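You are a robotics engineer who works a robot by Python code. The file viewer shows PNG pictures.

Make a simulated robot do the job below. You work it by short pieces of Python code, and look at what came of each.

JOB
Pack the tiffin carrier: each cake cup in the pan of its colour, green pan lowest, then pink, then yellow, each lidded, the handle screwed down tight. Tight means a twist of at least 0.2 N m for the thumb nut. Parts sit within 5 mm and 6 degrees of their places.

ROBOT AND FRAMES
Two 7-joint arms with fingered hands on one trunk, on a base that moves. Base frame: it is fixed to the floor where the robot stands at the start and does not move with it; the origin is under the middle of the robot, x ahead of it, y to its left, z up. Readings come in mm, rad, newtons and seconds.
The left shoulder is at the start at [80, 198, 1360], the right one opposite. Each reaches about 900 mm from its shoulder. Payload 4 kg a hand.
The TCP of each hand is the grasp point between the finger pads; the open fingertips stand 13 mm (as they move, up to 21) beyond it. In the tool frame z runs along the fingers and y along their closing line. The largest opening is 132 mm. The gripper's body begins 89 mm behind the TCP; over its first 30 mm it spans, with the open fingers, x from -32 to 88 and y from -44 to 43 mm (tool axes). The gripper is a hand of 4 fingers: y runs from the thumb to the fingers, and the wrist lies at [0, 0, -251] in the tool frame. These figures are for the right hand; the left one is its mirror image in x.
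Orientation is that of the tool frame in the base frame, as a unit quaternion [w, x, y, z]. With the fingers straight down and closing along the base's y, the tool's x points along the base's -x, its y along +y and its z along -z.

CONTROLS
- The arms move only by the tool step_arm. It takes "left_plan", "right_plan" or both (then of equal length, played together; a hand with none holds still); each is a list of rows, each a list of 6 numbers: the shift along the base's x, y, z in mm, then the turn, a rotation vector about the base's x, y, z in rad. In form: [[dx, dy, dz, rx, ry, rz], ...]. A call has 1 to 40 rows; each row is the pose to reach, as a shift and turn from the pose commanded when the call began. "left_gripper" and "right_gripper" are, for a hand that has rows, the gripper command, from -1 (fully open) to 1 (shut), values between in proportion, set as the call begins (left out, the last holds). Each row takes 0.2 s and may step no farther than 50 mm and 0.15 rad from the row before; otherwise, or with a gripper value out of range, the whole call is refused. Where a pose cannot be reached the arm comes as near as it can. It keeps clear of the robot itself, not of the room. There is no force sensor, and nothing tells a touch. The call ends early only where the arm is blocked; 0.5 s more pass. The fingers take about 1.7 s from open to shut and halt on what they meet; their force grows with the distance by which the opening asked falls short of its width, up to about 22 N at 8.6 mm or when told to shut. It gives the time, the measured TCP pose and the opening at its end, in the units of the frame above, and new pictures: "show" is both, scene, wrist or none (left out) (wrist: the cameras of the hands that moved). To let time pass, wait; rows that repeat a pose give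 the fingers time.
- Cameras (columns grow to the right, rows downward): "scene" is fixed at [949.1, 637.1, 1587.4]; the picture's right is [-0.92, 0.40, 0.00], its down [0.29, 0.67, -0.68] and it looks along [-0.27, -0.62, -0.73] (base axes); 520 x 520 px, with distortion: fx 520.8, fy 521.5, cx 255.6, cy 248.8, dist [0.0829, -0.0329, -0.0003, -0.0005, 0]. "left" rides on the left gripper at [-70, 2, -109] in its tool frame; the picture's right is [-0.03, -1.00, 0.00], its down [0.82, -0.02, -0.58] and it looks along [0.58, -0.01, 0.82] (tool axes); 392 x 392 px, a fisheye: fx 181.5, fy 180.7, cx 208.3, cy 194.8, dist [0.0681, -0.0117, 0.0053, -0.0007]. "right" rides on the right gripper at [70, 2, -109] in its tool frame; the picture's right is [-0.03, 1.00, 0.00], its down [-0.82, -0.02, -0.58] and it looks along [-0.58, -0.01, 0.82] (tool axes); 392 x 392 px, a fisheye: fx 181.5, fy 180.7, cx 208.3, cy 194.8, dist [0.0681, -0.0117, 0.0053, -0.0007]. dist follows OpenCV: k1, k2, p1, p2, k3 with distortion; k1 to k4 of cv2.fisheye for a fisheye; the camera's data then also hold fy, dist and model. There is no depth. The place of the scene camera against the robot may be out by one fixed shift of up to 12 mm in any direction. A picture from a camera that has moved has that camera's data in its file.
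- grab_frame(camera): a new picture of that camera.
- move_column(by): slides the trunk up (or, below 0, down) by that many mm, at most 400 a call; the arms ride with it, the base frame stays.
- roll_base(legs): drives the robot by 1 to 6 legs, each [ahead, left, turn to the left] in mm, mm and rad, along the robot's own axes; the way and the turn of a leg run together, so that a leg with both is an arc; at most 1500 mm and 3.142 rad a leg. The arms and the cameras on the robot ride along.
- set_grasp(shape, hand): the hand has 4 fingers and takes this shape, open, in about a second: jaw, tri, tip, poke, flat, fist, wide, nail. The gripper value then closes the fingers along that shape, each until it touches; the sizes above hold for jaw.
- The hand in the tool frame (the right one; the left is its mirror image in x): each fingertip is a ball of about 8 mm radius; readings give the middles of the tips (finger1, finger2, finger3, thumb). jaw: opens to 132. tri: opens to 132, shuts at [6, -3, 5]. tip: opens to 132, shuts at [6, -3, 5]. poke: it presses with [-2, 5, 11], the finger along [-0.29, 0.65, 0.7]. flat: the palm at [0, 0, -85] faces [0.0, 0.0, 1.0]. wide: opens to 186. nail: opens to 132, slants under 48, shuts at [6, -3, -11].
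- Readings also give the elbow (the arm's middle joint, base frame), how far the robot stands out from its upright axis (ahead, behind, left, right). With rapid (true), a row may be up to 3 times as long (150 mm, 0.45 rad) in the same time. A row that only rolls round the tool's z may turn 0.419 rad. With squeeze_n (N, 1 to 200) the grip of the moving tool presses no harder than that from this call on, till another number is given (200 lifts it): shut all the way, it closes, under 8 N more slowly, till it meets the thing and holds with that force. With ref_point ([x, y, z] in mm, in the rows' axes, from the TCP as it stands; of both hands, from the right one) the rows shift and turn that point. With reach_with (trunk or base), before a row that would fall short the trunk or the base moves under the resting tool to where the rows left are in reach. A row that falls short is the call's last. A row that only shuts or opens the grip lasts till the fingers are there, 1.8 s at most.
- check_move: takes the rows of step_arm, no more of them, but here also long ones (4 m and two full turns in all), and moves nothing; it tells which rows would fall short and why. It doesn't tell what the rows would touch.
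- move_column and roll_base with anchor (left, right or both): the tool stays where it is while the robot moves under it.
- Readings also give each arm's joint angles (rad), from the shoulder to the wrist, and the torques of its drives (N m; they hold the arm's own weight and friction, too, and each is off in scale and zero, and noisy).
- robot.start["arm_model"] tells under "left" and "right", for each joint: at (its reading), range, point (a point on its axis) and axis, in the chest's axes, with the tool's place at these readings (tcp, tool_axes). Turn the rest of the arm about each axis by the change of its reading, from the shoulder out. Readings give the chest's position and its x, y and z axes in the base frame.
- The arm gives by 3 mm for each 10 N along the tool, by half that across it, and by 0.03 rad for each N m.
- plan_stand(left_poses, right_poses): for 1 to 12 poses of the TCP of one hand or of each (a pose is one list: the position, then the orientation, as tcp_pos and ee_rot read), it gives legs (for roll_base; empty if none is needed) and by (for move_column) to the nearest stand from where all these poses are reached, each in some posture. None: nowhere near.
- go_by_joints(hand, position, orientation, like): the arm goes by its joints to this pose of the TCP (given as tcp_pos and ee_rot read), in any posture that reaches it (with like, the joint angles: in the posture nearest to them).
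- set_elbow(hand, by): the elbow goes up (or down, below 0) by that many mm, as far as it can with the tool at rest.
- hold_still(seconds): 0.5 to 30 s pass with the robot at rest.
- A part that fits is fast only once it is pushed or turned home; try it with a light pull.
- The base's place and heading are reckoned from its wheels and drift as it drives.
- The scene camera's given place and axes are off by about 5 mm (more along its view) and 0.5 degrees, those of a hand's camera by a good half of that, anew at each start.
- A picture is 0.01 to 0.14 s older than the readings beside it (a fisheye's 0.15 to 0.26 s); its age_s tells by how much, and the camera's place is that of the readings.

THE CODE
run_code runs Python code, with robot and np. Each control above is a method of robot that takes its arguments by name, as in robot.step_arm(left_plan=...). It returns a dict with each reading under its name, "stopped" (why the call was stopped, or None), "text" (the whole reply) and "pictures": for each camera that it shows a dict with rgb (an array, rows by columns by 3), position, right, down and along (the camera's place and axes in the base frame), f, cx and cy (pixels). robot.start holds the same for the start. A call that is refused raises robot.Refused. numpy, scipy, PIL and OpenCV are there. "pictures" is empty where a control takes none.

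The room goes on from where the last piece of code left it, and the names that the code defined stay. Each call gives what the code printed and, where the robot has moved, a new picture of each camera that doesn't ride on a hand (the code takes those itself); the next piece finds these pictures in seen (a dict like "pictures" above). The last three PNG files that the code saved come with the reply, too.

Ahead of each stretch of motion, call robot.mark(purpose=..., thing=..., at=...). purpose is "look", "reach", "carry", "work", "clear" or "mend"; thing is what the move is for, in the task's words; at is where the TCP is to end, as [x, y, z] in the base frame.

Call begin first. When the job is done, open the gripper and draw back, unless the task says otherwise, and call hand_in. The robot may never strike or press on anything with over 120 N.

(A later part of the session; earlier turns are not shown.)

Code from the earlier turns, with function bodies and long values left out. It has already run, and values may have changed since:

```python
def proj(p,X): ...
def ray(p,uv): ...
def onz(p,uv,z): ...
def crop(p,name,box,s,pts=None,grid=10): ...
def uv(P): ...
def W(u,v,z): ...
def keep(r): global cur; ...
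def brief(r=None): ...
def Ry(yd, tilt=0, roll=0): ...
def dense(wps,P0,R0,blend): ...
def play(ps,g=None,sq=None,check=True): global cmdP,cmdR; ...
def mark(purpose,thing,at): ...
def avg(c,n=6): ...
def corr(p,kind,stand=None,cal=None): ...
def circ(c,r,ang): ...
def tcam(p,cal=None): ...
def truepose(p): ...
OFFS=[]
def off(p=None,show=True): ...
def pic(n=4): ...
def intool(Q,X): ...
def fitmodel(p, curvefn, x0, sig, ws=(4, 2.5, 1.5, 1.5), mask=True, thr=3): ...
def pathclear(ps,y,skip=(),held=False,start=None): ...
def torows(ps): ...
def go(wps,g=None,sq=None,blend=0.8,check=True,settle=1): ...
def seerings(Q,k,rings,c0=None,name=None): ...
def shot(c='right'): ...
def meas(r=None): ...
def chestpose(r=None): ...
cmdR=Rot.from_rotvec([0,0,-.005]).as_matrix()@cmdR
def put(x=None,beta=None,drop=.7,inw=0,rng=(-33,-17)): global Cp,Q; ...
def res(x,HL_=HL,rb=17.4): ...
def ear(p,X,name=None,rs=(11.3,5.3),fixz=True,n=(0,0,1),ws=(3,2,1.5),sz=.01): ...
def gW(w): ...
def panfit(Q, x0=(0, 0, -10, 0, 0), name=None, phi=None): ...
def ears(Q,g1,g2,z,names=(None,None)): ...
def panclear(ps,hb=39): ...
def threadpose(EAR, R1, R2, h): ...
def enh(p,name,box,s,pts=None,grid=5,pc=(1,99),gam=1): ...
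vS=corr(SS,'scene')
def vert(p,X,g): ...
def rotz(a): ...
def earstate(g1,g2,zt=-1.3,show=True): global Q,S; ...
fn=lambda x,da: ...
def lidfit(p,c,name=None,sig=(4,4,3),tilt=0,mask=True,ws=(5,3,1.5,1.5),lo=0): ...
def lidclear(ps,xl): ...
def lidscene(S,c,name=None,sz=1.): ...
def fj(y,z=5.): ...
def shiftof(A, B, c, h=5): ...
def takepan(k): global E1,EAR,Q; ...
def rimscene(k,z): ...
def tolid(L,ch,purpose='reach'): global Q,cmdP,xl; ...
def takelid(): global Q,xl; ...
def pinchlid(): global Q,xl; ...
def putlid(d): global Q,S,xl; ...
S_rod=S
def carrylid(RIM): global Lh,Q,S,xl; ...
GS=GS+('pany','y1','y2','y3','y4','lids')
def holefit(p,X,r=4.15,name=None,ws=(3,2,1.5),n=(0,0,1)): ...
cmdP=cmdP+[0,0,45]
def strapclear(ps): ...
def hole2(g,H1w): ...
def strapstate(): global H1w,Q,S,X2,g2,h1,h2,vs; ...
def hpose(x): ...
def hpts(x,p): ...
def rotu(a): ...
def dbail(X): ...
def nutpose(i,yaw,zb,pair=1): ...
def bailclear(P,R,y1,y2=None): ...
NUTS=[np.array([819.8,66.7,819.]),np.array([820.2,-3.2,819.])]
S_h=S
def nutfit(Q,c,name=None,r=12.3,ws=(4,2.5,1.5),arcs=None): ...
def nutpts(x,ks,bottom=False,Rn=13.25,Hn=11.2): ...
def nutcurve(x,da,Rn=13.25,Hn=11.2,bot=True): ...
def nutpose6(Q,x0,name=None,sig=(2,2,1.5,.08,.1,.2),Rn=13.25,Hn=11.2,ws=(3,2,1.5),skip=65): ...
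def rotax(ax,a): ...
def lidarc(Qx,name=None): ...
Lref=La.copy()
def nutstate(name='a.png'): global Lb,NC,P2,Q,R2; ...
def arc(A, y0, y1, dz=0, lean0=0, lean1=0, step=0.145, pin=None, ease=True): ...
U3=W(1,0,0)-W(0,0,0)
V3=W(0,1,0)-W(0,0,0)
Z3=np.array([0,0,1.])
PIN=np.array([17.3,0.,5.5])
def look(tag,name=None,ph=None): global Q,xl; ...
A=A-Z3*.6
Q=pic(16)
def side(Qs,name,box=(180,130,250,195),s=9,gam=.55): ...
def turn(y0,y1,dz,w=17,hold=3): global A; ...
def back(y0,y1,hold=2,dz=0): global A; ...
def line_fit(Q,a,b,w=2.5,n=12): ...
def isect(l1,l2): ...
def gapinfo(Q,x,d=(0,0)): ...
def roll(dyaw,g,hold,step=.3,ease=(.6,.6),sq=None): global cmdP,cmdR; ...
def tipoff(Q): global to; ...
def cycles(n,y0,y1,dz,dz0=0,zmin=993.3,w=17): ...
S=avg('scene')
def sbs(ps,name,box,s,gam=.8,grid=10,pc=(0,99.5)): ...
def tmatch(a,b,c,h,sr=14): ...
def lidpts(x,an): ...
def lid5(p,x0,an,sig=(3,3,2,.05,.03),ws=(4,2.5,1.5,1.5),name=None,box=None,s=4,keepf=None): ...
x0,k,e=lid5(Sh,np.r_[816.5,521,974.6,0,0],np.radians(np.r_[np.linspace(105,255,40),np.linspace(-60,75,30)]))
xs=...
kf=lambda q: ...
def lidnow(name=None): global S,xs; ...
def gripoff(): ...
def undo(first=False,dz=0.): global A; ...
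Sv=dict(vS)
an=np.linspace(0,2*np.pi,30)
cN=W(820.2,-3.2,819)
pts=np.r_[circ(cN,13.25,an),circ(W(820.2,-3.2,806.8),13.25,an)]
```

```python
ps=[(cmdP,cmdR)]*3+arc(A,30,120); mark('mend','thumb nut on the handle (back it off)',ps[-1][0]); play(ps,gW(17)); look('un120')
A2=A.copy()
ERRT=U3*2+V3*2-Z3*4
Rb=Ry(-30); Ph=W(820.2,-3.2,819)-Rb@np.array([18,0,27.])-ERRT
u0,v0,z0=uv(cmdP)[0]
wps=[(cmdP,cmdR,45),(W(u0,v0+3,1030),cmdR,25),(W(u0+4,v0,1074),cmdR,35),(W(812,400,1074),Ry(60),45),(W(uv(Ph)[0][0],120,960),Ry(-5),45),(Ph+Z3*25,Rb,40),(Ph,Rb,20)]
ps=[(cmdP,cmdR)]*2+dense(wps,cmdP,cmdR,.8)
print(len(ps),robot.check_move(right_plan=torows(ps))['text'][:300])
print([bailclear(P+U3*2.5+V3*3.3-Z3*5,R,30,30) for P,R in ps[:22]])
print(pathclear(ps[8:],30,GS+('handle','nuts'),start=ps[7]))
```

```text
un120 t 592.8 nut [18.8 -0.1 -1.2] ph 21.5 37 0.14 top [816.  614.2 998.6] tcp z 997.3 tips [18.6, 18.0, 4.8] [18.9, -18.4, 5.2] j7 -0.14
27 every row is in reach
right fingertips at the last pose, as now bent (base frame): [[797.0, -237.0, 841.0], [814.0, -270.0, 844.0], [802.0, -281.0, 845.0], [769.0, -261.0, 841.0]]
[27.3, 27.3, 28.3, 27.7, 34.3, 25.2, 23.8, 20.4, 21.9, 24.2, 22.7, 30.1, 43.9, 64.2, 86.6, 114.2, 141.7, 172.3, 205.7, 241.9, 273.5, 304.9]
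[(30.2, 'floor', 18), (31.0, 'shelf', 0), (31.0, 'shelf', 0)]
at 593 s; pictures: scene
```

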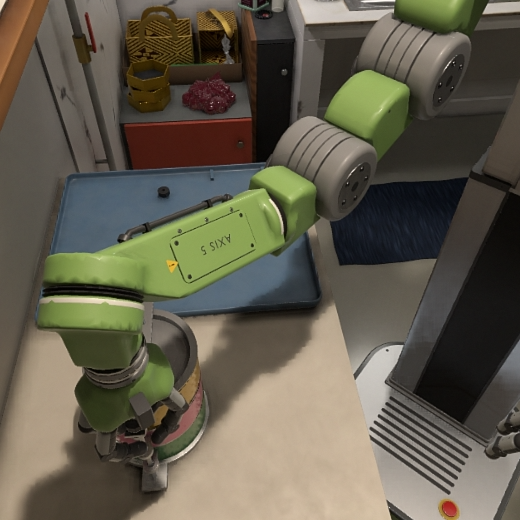

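```python
mark('reach','second thumb nut',Ph)
play(ps+[ps[-1]],gW(44)); brief()
Q=pic(8); off(Q); crop(Q['rgb'],'c.png',(100,60,330,290),4)
S=avg('scene'); sbs([S_h,S],'b.png',(90,280,215,480),6)
Sv=dict(vS); Sv['rgb']=S['rgb']; anF=np.radians(np.r_[np.linspace(105,255,40),np.linspace(-60,75,30)])
xs,k,e=lid5(Sv,xs,anF); print((xs-x0).round(3),k,e)
xs2,k,e=lid5(Sv,np.r_[xs[:2],x0[2],0,0],anF,sig=(3,3,.01,.05,.03)); print((xs2-x0).round(3),k,e)
```

```text
t 599.7 stop None uvz [838.  -10.7 845.9] yaw -30.3 zax [-0.01  0.   -1.  ] w 43.0 chest 1418.8 q [ 1.39  0.64 -0.03  0.85  2.59  1.77  0.98]
  true-cmd uvz [ 1.   0.4 -4.7] mrad [ 2.  4. -5.] reading-cmd [ 2.3  0.5 -4.1]
scene frame noise 1.0948666281591986 [[949.1, 637.2, 1587.4], [949.1, 637.2, 1587.4]]
[-0.27 -3.81  0.92 -0.    0.  ] 132 0.2
[-0.14 -4.41 -0.   -0.01  0.  ] 130 0.2
at 600 s; pictures: scene, c.png, b.png
```

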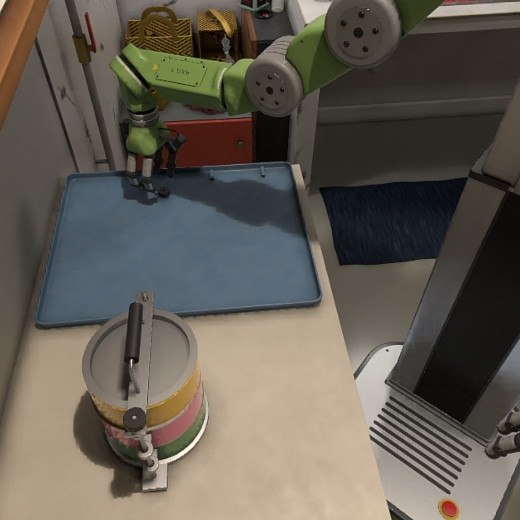

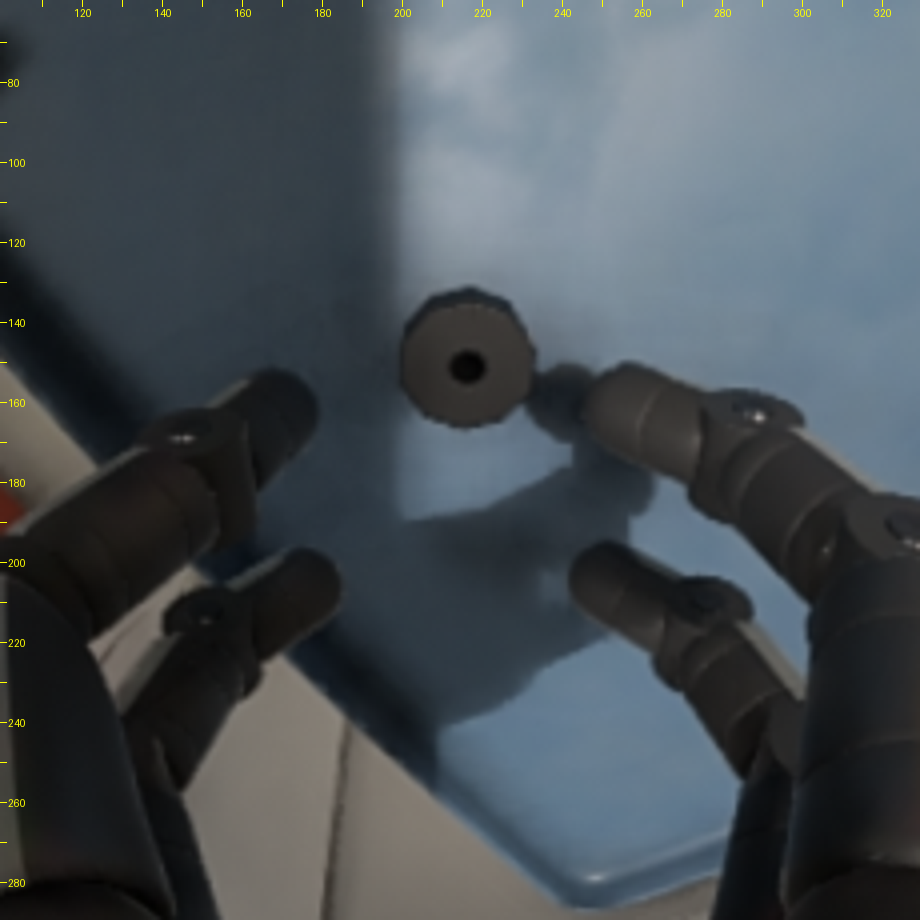

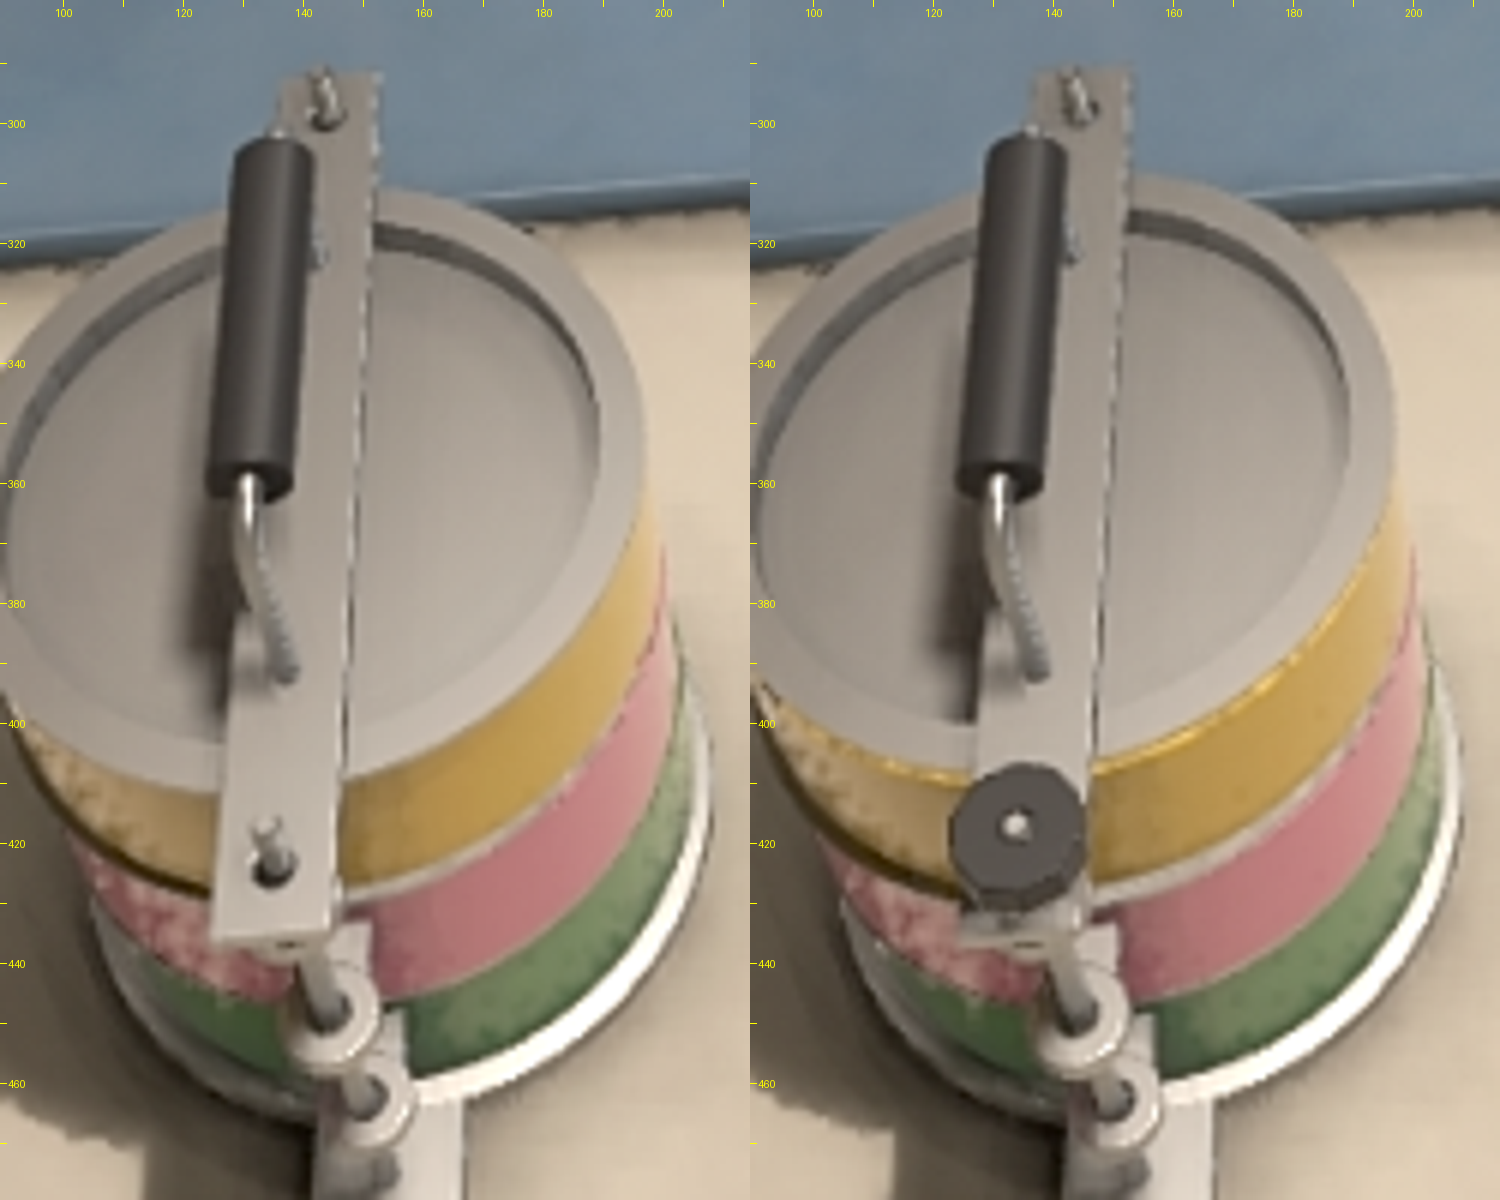

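```python
vh=corr(Q,'hand'); P2,R2=truepose(Q)
best=None
for p_ in np.radians([0,9,18,27]):
    xt=intool(Q,W(820.2,-3.2,819))
    r=nutpose6(Q,np.r_[19,2.5,27,0,0,p_],None,sig=(3,3,4,.005,.005,.2),ws=(3,2,1.5,1.2)); print(r[0].round(2),r[1:])
    if best is None or r[2]-r[1]*.004<best[2]-best[1]*.004: best=r
xb=nutpose6(Q,best[0],'a.png',sig=(3,3,4,.005,.005,.2),ws=(1.5,1.2))[0]
cpx=proj(tcam(Q),xb[None,:3])[0]; print(xt,cpx,uv(P2+R2@xb[:3]))
def tri2(p1,a,p2,b):
    o1,d1=np.array(p1['position']),ray(p1,a)[0]; o2,d2=np.array(p2['position']),ray(p2,b)[0]
    t=np.linalg.lstsq(np.c_[d1,-d2],o2-o1,rcond=None)[0]; X1,X2=o1+d1*t[0],o2+d2*t[1]; return (X1+X2)/2,np.linalg.norm(X1-X2)
X,e=tri2(vh,cpx,Sv,[163.2,189.4]); print(uv(X),e)
X,e=tri2(Q,cpx,Sv,[163.2,189.4]); print(uv(X),e)
```

```text
[18.52  3.07 24.69  0.   -0.    0.08] (46, 0.18)
[18.57  3.12 24.61  0.   -0.    0.1 ] (42, 0.12)
[18.55  3.09 24.56  0.   -0.    0.12] (34, 0.07)
[18.73  2.94 24.1  -0.   -0.    0.59] (38, 0.23)
[17.87  1.85 26.38] [216.52 151.71] [[820.19  -1.72 820.94]]
[[819.86  -1.66 820.77]] 0.7519815473989396
[[820.71   1.91 824.53]] 3.6889652326798155
at 600 s; pictures: a.png
```

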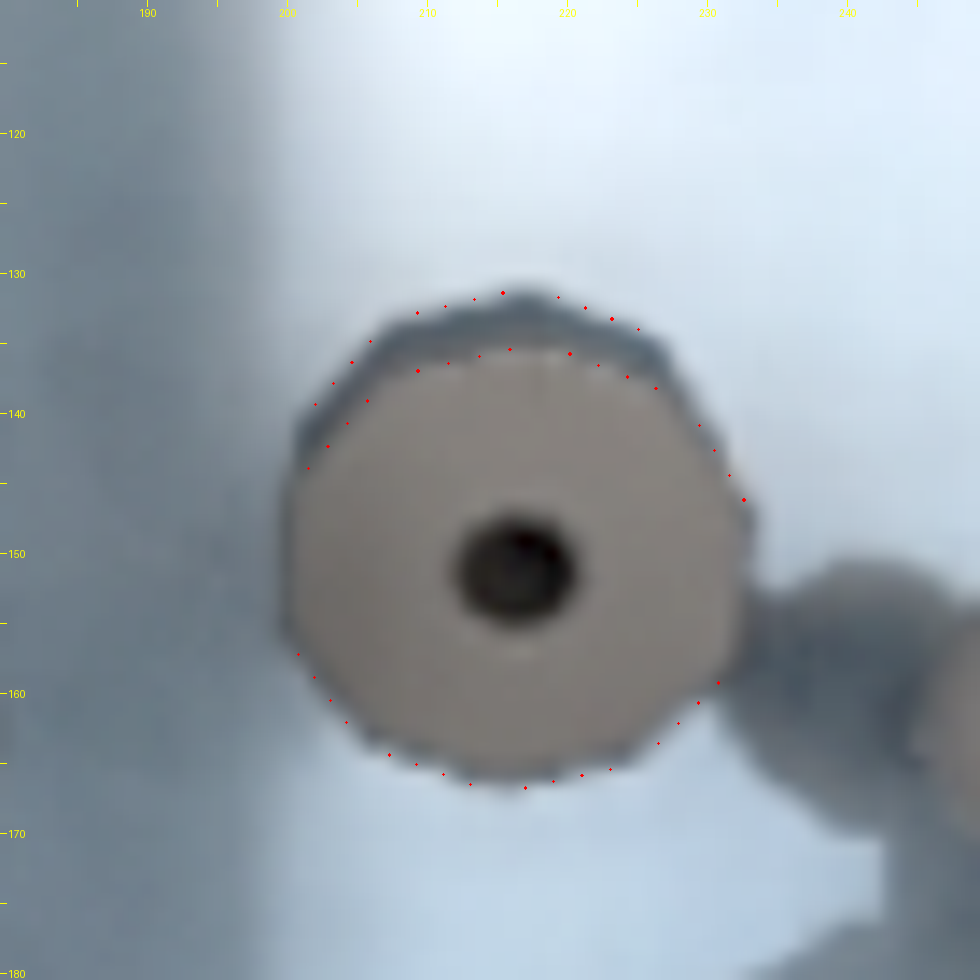

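```python
Pg=cmdP+R2@(xb[:3]-[18.2,0,0.7])
mark('reach','second thumb nut',Pg)
go([(Pg-Z3*0+Z3*8,None,14),(Pg,None,8)],settle=1)
xl=np.r_[18,0,1,0,0,0.]; look('grabB','a.png'); off(Q)
```

```text
grabB t 601.3 nut [17.7  0.1 -0.8] ph 4.9 45 0.14 top [822.3  -0.8 821.8] tcp z 820.9 tips [17.6, 30.5, 5.7] [18.9, -30.2, 6.1] j7 -0.12
  true-cmd uvz [ 2.7  1.6 -5.3] mrad [ 1.  5. -2.] reading-cmd [ 1.9  1.5 -4.8]
at 601 s; pictures: scene, a.png
```

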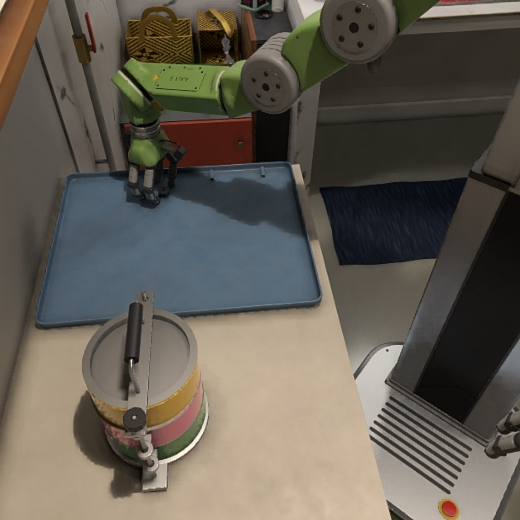

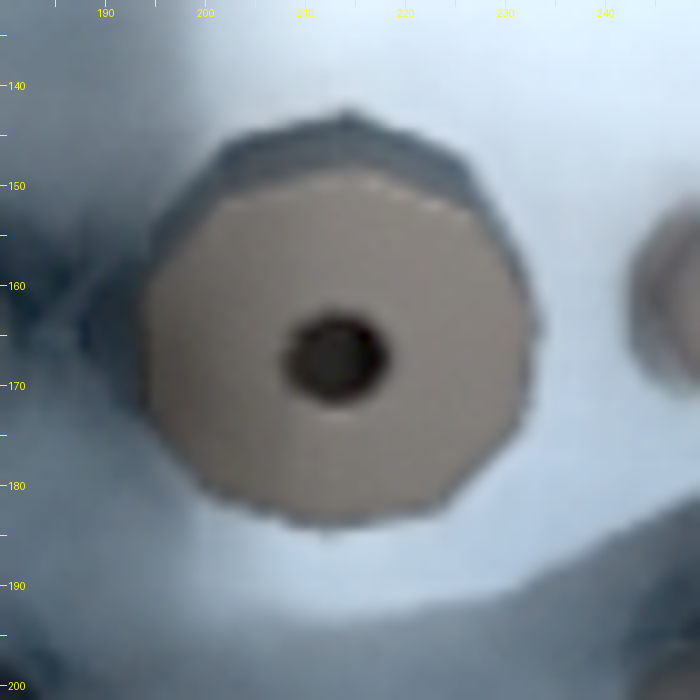

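```python
play([(cmdP,cmdR)]*4,gW(18.5)); Q=pic(6); print(cur['right_fingertips'],cur['right_gripper_width'])
xn=nutpose6(Q,xl,'a.png',sig=(2,2,1.5,.08,.1,.2),ws=(2.5,1.5,1.2)); print(xn[0].round(2),xn[1:]); xn=xn[0]
```

```text
[[17.6, 18.8, 4.4], [-17.9, 7.5, 2.3], [-18.0, -7.1, 1.7], [18.4, -18.2, 4.7]] 20.1
[17.46  0.33 -2.17 -0.   -0.01  0.16] (45, 0.09)
at 603 s; pictures: scene, a.png
```

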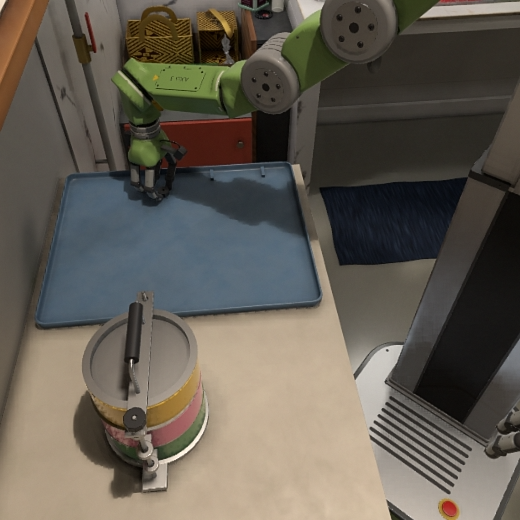

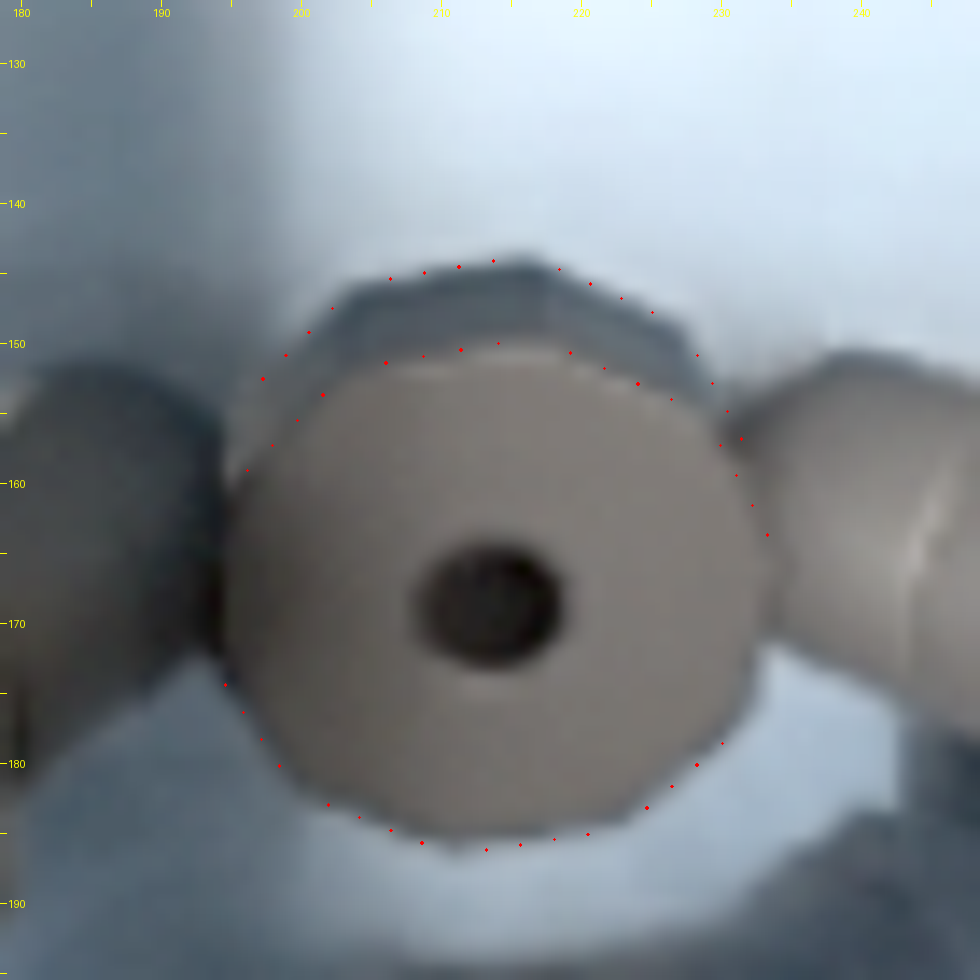

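```python
ERRC=U3*2.3+V3*3-Z3*5
Rb=Ry(-30); tip1=W(816.3,427.6,997)
Ph=tip1-Rb@np.array([17.5+16,0.3,19.5])-ERRC
u0,v0,z0=uv(cmdP)[0]; uh,vh_,zh=uv(Ph)[0]; print(uh,vh_,zh)
wps=[(cmdP+Z3*22,None,12),(W(u0,v0+40,z0+85),None,35),(W(uh,vh_-110,zh+14),None,45),(W(uh,vh_-15,zh+10),None,35),(Ph,None,12)]
ps=dense(wps,cmdP,cmdR,.8); print(len(ps),pathclear(ps[2:],19,GS+('handle','nuts'),start=ps[1]),min(bailclear(P+ERRC,R,19,8) for P,R in ps))
mark('carry','second thumb nut',Ph)
play(ps+[ps[-1]]); brief(); Q=pic(10); off(Q); print(cur['right_fingertips'])
r=nutpose6(Q,xn,'a.png',sig=(2,2,1.5,.08,.1,.2),ws=(2.5,1.5,1.2)); print(r[0].round(2),r[1:]); xn=r[0]
crop(Q['rgb'],'b.png',(0,0,392,392),2.5)
print(proj(corr(Q,'hand'),tip1),proj(Q,tip1))
```

```text
842.8618510267787 407.59019237886474 1021.5
16 [(17.9, 'rods', 13), (19.0, 'rods', 13), (20.4, 'rods', 12)] 23.1
t 606.9 stop None uvz [ 845.8  416.6 1018. ] yaw -30.2 zax [-0.01  0.   -1.  ] w 18.3 chest 1419.8 q [0.51 0.23 0.56 1.27 1.88 2.83 1.13]
  true-cmd uvz [ 1.8  5.4 -4.5] mrad [ 0.  4. -2.] reading-cmd [ 1.   6.  -3.5]
[[17.5, 18.2, 6.9], [-18.7, 14.3, 3.6], [-17.9, -13.7, 4.4], [19.1, -18.1, 6.4]]
[17.12  0.65 -0.67  0.03 -0.02  0.19] (43, 0.18)
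[[210.  136.9]] [[204.52 134.97]]
at 607 s; pictures: scene, a.png, b.png
```

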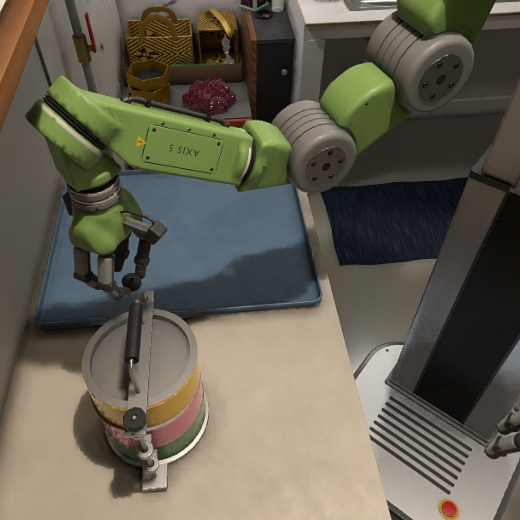

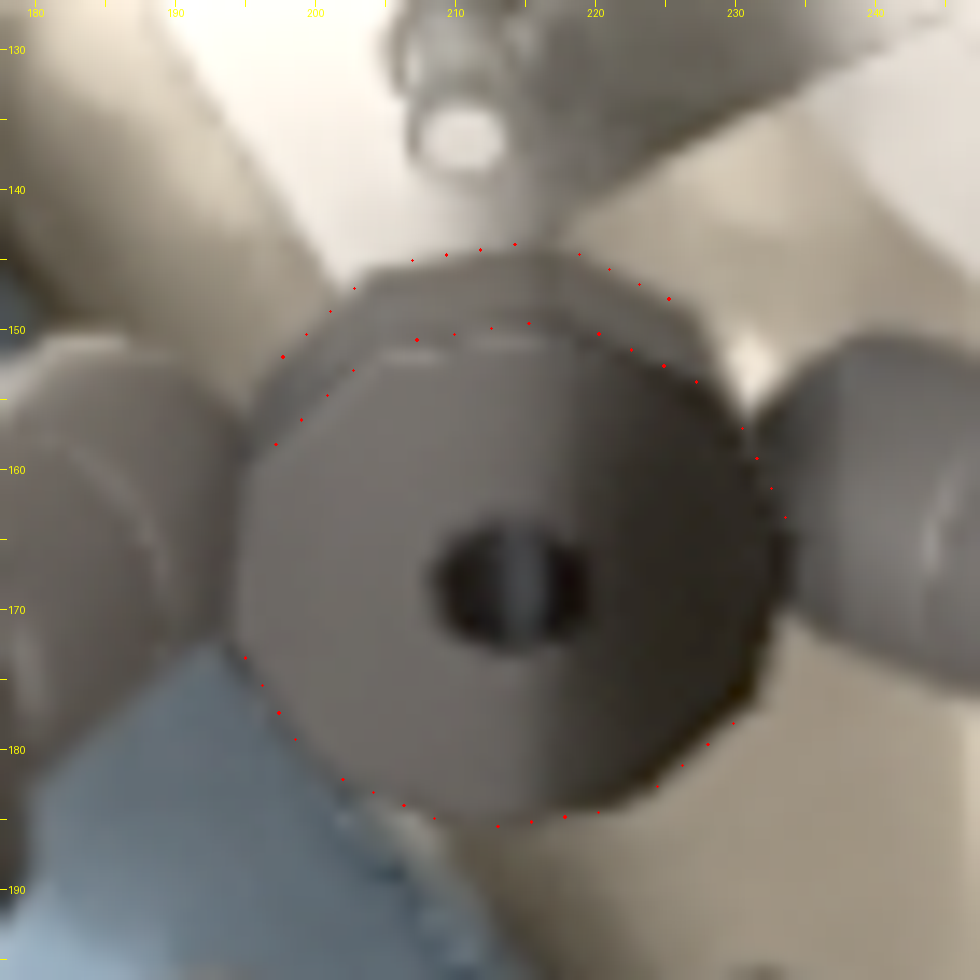

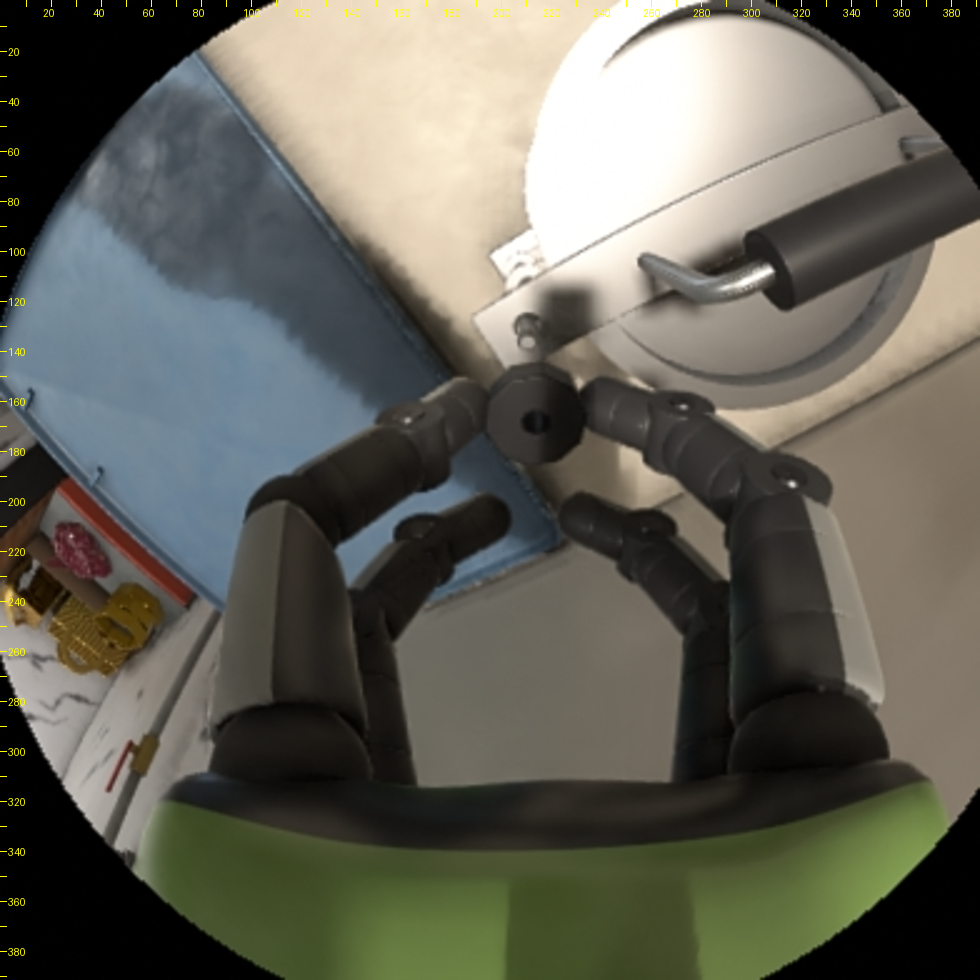

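```python
S=avg('scene'); Sv=dict(vS); Sv['rgb']=S['rgb']; enh(S,'a.png',(115,265,165,315),20,None,5,(0,99.5),.6)
T=tcam(Q); P2,R2=truepose(Q); vh=corr(Q,'hand'); a2=np.linspace(0,2*np.pi,24,endpoint=False)
for zt in (997,999.3):
    ztool=P2[2]-zt; c=onz(T,[210.4,136.5],ztool)[0]
    x,k,e,cv=fitmodel(T,lambda x,da: circ(np.r_[x[:2],ztool],x[2],a2+da),np.r_[c[:2],2.2],[2,2,.3],ws=(1.5,1.,1.),mask=False,thr=2); print(zt,x.round(2),ztool,k,e,proj(T,np.r_[x[:2],ztool]))
tpx=proj(T,np.r_[x[:2],ztool])[0]
print('tip tri',[ (uv(X).round(1),round(e,2)) for X,e in [tri2(vh,tpx,Sv,[142.6,291.3])]])
xf=nutpose6(Q,np.r_[xn[:3],0,0,xn[5]],None,sig=(2,2,1.5,.005,.005,.2),ws=(2.5,1.5,1.2)); print(xf); hpx=proj(T,xf[0][None,:3])[0]; print(hpx, uv(P2+R2@xf[0][:3]), proj(Sv,P2+R2@xf[0][:3]))
```

```text
scene frame noise 1.0926952624335045 [[949.1, 637.2, 1587.4], [949.1, 637.2, 1587.4]]
997 [32.23 -0.92  1.82] 20.011615970736443 24 0.19 [[210.84 136.35]]
999.3 [32.94 -0.93  1.79] 17.71161597073649 24 0.15 [[210.83 136.33]]
tip tri [(array([[816. , 428.5, 998. ]]), np.float64(0.09))]
(array([16.91,  0.61, -0.31,  0.  , -0.  ,  0.18]), 44, 0.2)
[214.06 168.5 ] [[ 830.33  421.99 1017.37]] [[130.32 279.85]]
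at 607 s; pictures: a.png
```

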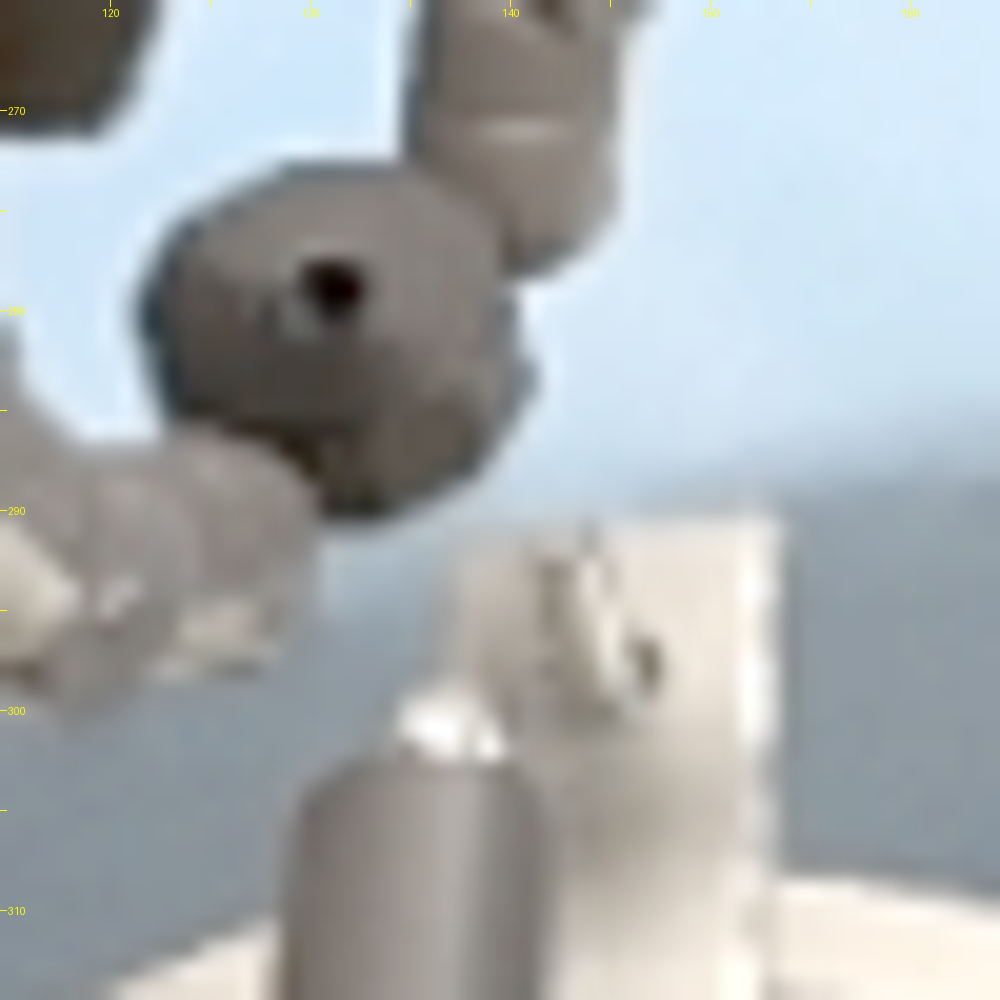

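```python
Xt,e1=tri2(vh,tpx,Sv,[142.6,291.3]); Xn,e2=tri2(vh,hpx,Sv,[131.0,278.8]); print(uv(Xt),e1,uv(Xn),e2,'tool',intool(Q,Xt).round(2),intool(Q,Xn).round(2),intool(Q,Xt)-intool(Q,Xn))
print('hand only',np.r_[32.94,-.93,17.7]-xf[0][:3])
for y in (-112,-125,-135,-145,-150):
    R=Ry(y); P=tip1+Z3*2-R@PIN-ERRC
    ps=arc(tip1+Z3*2-ERRC,-30,y); r=robot.check_move(right_plan=torows([(cmdP+(ps[0][0]-cmdP)*.9,cmdR)]+ps)); print(y,r['text'][:200].replace('\n',' '))
```

```text
[[816.03 428.46 998.02]] 0.09461689960036934 [[ 828.89  422.76 1020.45]] 0.12580603950434435 tool [32.48 -0.91 19.09] [18.55  0.54 -3.39] [13.92 -1.45 22.48]
hand only [16.03 -1.54 18.01]
-112 every row is in reach right fingertips at the last pose, as now bent (base frame): [[925.0, 150.0, 999.0], [898.0, 126.0, 1001.0], [877.0, 143.0, 1001.0], [897.0, 174.0, 999.0]]
-125 every row is in reach right fingertips at the last pose, as now bent (base frame): [[922.0, 147.0, 999.0], [890.0, 129.0, 1001.0], [873.0, 151.0, 1001.0], [900.0, 177.0, 999.0]]
-135 every row is in reach right fingertips at the last pose, as now bent (base frame): [[919.0, 145.0, 999.0], [885.0, 133.0, 1001.0], [872.0, 158.0, 1001.0], [903.0, 178.0, 999.0]]
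-145 right hand would fall short: row 15, 16 (row 15: joint 6, 7 at its end (1 is at the shoulder); short by 2.0 mm and 0.07 rad; another posture of the arm reaches the last pose; with reach_with the robot
-150 right hand would fall short: row 16, 17 (row 16: joint 6, 7 at its end (1 is at the shoulder); short by 4.0 mm and 0.157 rad; another posture of the arm reaches the last pose; with reach_with the robo
at 607 s; pictures: scene
```

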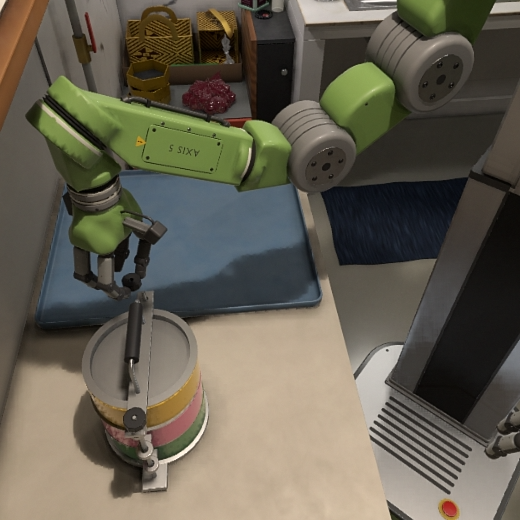

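```python
def scenenut(Sv,c0,angs_top,angs_bot,name=None,box=None,Rn=12.9,Hn=11.2):
    at=np.radians(angs_top); ab=np.radians(angs_bot)
    def fn(x,da):
        c=W(x[0],x[1],c0[2]); ring=lambda a,z: c-Z3*z+Rn*(np.outer(np.cos(a),U3)+np.outer(np.sin(a),V3))*(1+x[2])
        return np.r_[ring(at+da,0),ring(ab+da,Hn)]
    x,k,e,cv=fitmodel(Sv,fn,np.r_[c0[:2],0],[3,3,.03],ws=(2,1.2,1.),mask=False,thr=2)
    if name: enh(Sv,name,box,20,cv,5,(0,99.5),.6)
    return proj(Sv,W(x[0],x[1],c0[2]))[0],x,k,e
r=scenenut(Sv,np.r_[829.6,422.4,1019],np.linspace(-105,10,14),np.linspace(95,165,10),'a.png',(115,265,165,315)); print(r)
Xn,e2=tri2(vh,hpx,Sv,r[0]); print(uv(Xn),e2,intool(Q,Xn))
rA=scenenut(Sv,np.r_[816.3,614.6,996],np.linspace(-170,10,20),np.linspace(30,165,16),'b.png',(110,395,160,445)); print(rA, proj(Sv,np.array([W(816.3,614.6,z) for z in (997,995,993)])))
enh(S_rod,'c.png',(128,280,158,310),30,np.array([[142.6,291.3]]),2,(0,99.5),.8)
```

```text
(array([130.47, 279.13]), array([829.85, 422.09,  -0.03]), 24, 0.09)
[[ 829.66  422.37 1019.22]] 0.30029625294779494 [17.69  0.6  -2.16]
(array([133.56, 417.04]), array([816.61, 614.35,  -0.01]), 36, 0.11) [[133.68 416.84]
 [133.95 417.61]
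 [134.23 418.37]]
at 607 s; pictures: a.png, b.png, c.png
```

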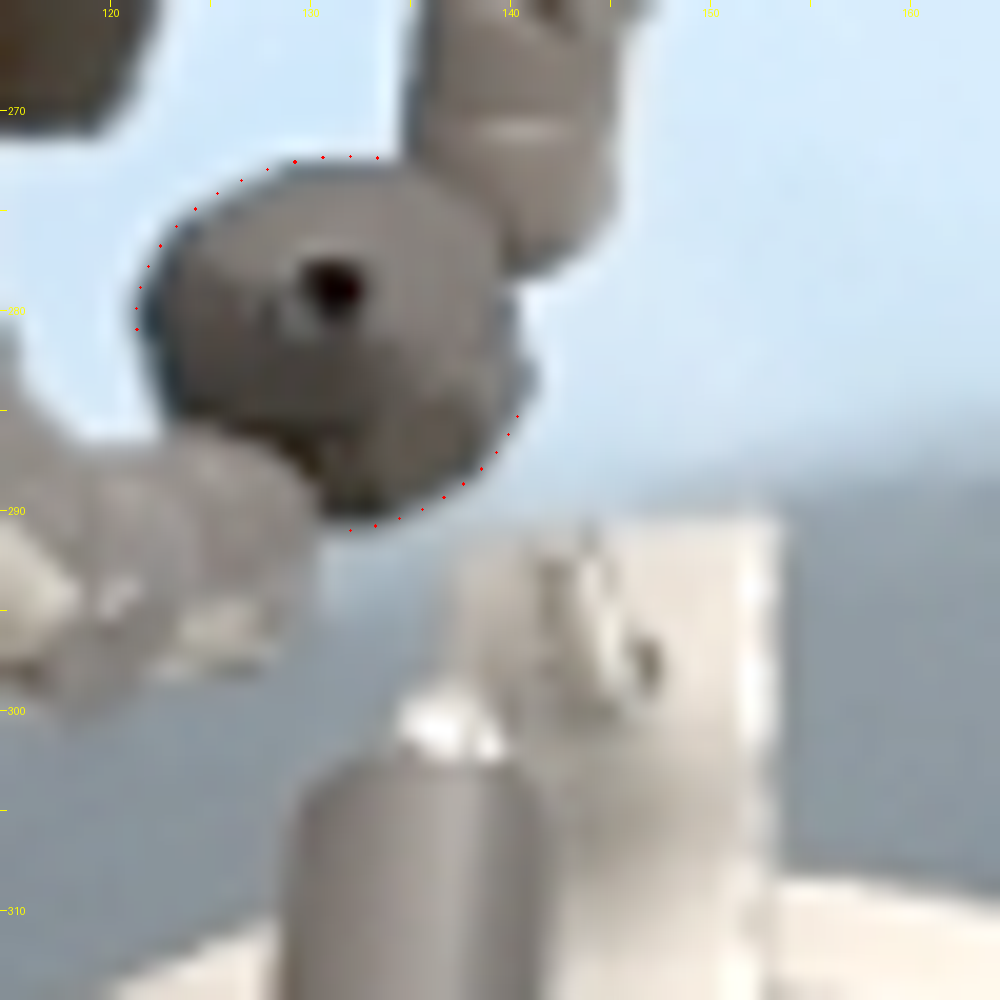

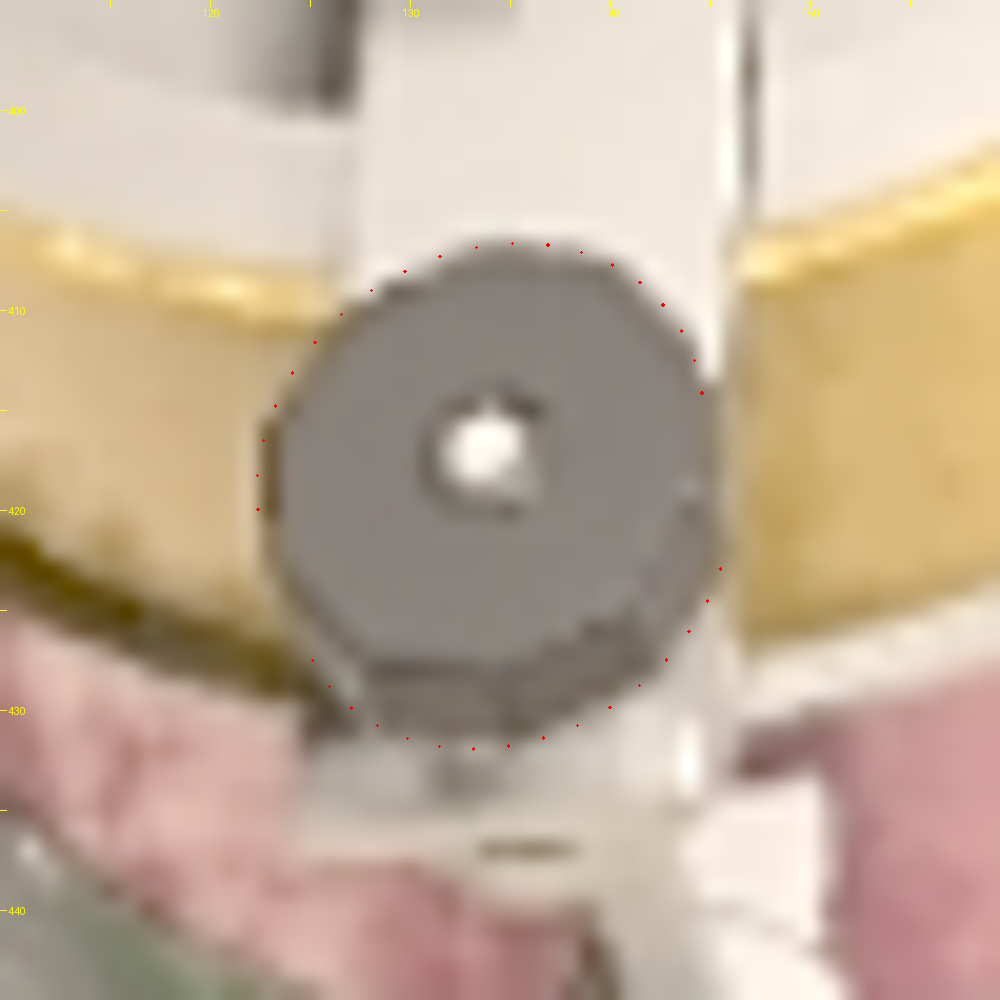

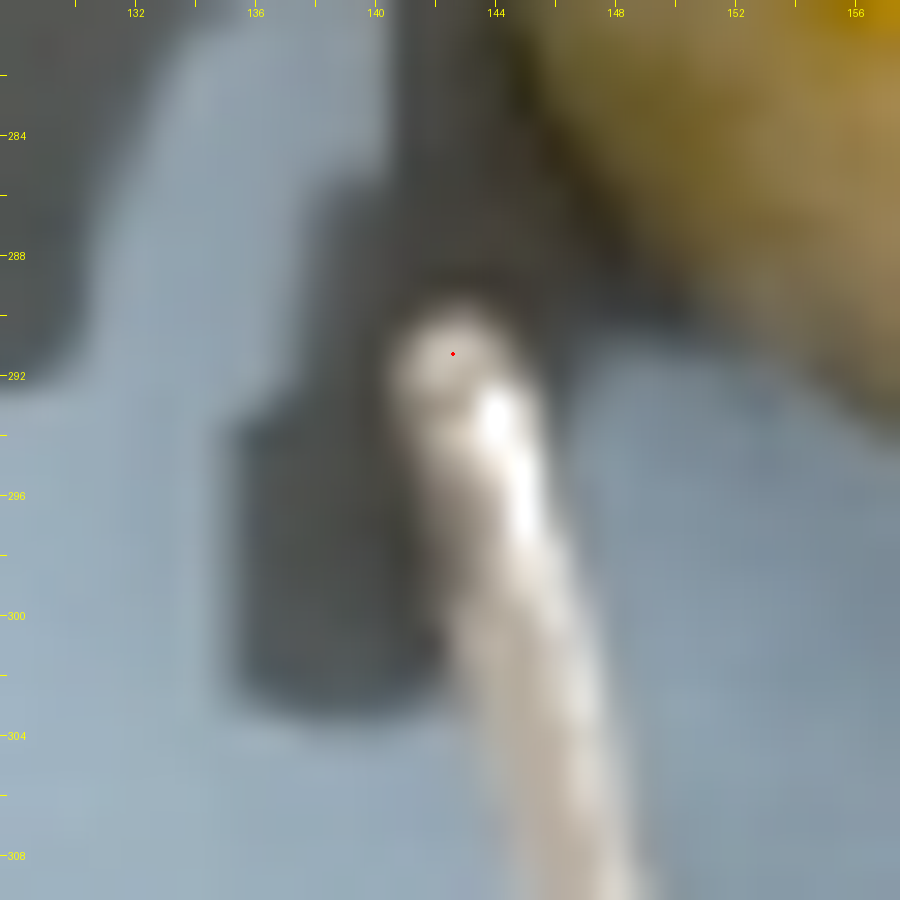

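```python
TIP1=Xt+R2@np.array([.3,0,0]); NUTB=np.array([17.6,0.6,-2.0])
def stateB(name=None):
    global Q,S,Sv,xn,P2,R2,Xn
    Q=pic(8); off(Q); P2,R2=truepose(Q); T=tcam(Q)
    r=nutpose6(Q,xn,name,sig=(2,2,1.5,.03,.1,.2),ws=(2.5,1.5,1.2)); xn=r[0]; hp=proj(T,xn[None,:3])[0]
    Xh=P2+R2@onz(T,hp,NUTB[2])[0]; print('nut in tool',xn.round(2),r[1:],'hole px',hp.round(2),'hand: top-tip',uv(Xh-TIP1)[0].round(1),cur['right_fingertips'],cur['right_joint torques'])
    S=avg('scene'); Sv=dict(vS); Sv['rgb']=S['rgb']
    try:
        s=scenenut(Sv,uv(Xh)[0],np.linspace(-105,10,14),np.linspace(95,165,10),'b.png',(115,265,165,315)); Xn,e=tri2(corr(Q,'hand'),hp,Sv,s[0]); print('  tri top-tip',uv(Xn-TIP1)[0].round(1),round(e,2),s[2:])
    except Exception as ex: print(ex)
    return Xh
d=TIP1-(P2+R2@NUTB); d[2]=-1.5
mark('carry','second thumb nut',cmdP+d)
go([(cmdP+d,None,8)],settle=1); Xh=stateB('a.png')
```

```text
true-cmd uvz [ 1.2  4.  -5.2] mrad [ 3.  4. -1.] reading-cmd [ 3.   5.4 -4.9]
nut in tool [17.    0.87 -0.71  0.05 -0.02  0.17] (38, 0.14) hole px [214.47 168.66] hand: top-tip [-0.5 -1.2 18.8] [[18.4, 18.8, 5.0], [-17.9, 12.8, 2.8], [-18.4, -12.5, 2.2], [19.1, -18.1, 6.4]] [-0.07, 13.01, 16.32, 6.49, 0.1, 0.03, -0.21]
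scene frame noise 1.093189399796451 [[949.1, 637.2, 1587.4], [949.1, 637.2, 1587.4]]
  tri top-tip [ 1.3 -2.1 15.8] 0.95 (24, 0.11)
at 608 s; pictures: scene, a.png, b.png
```

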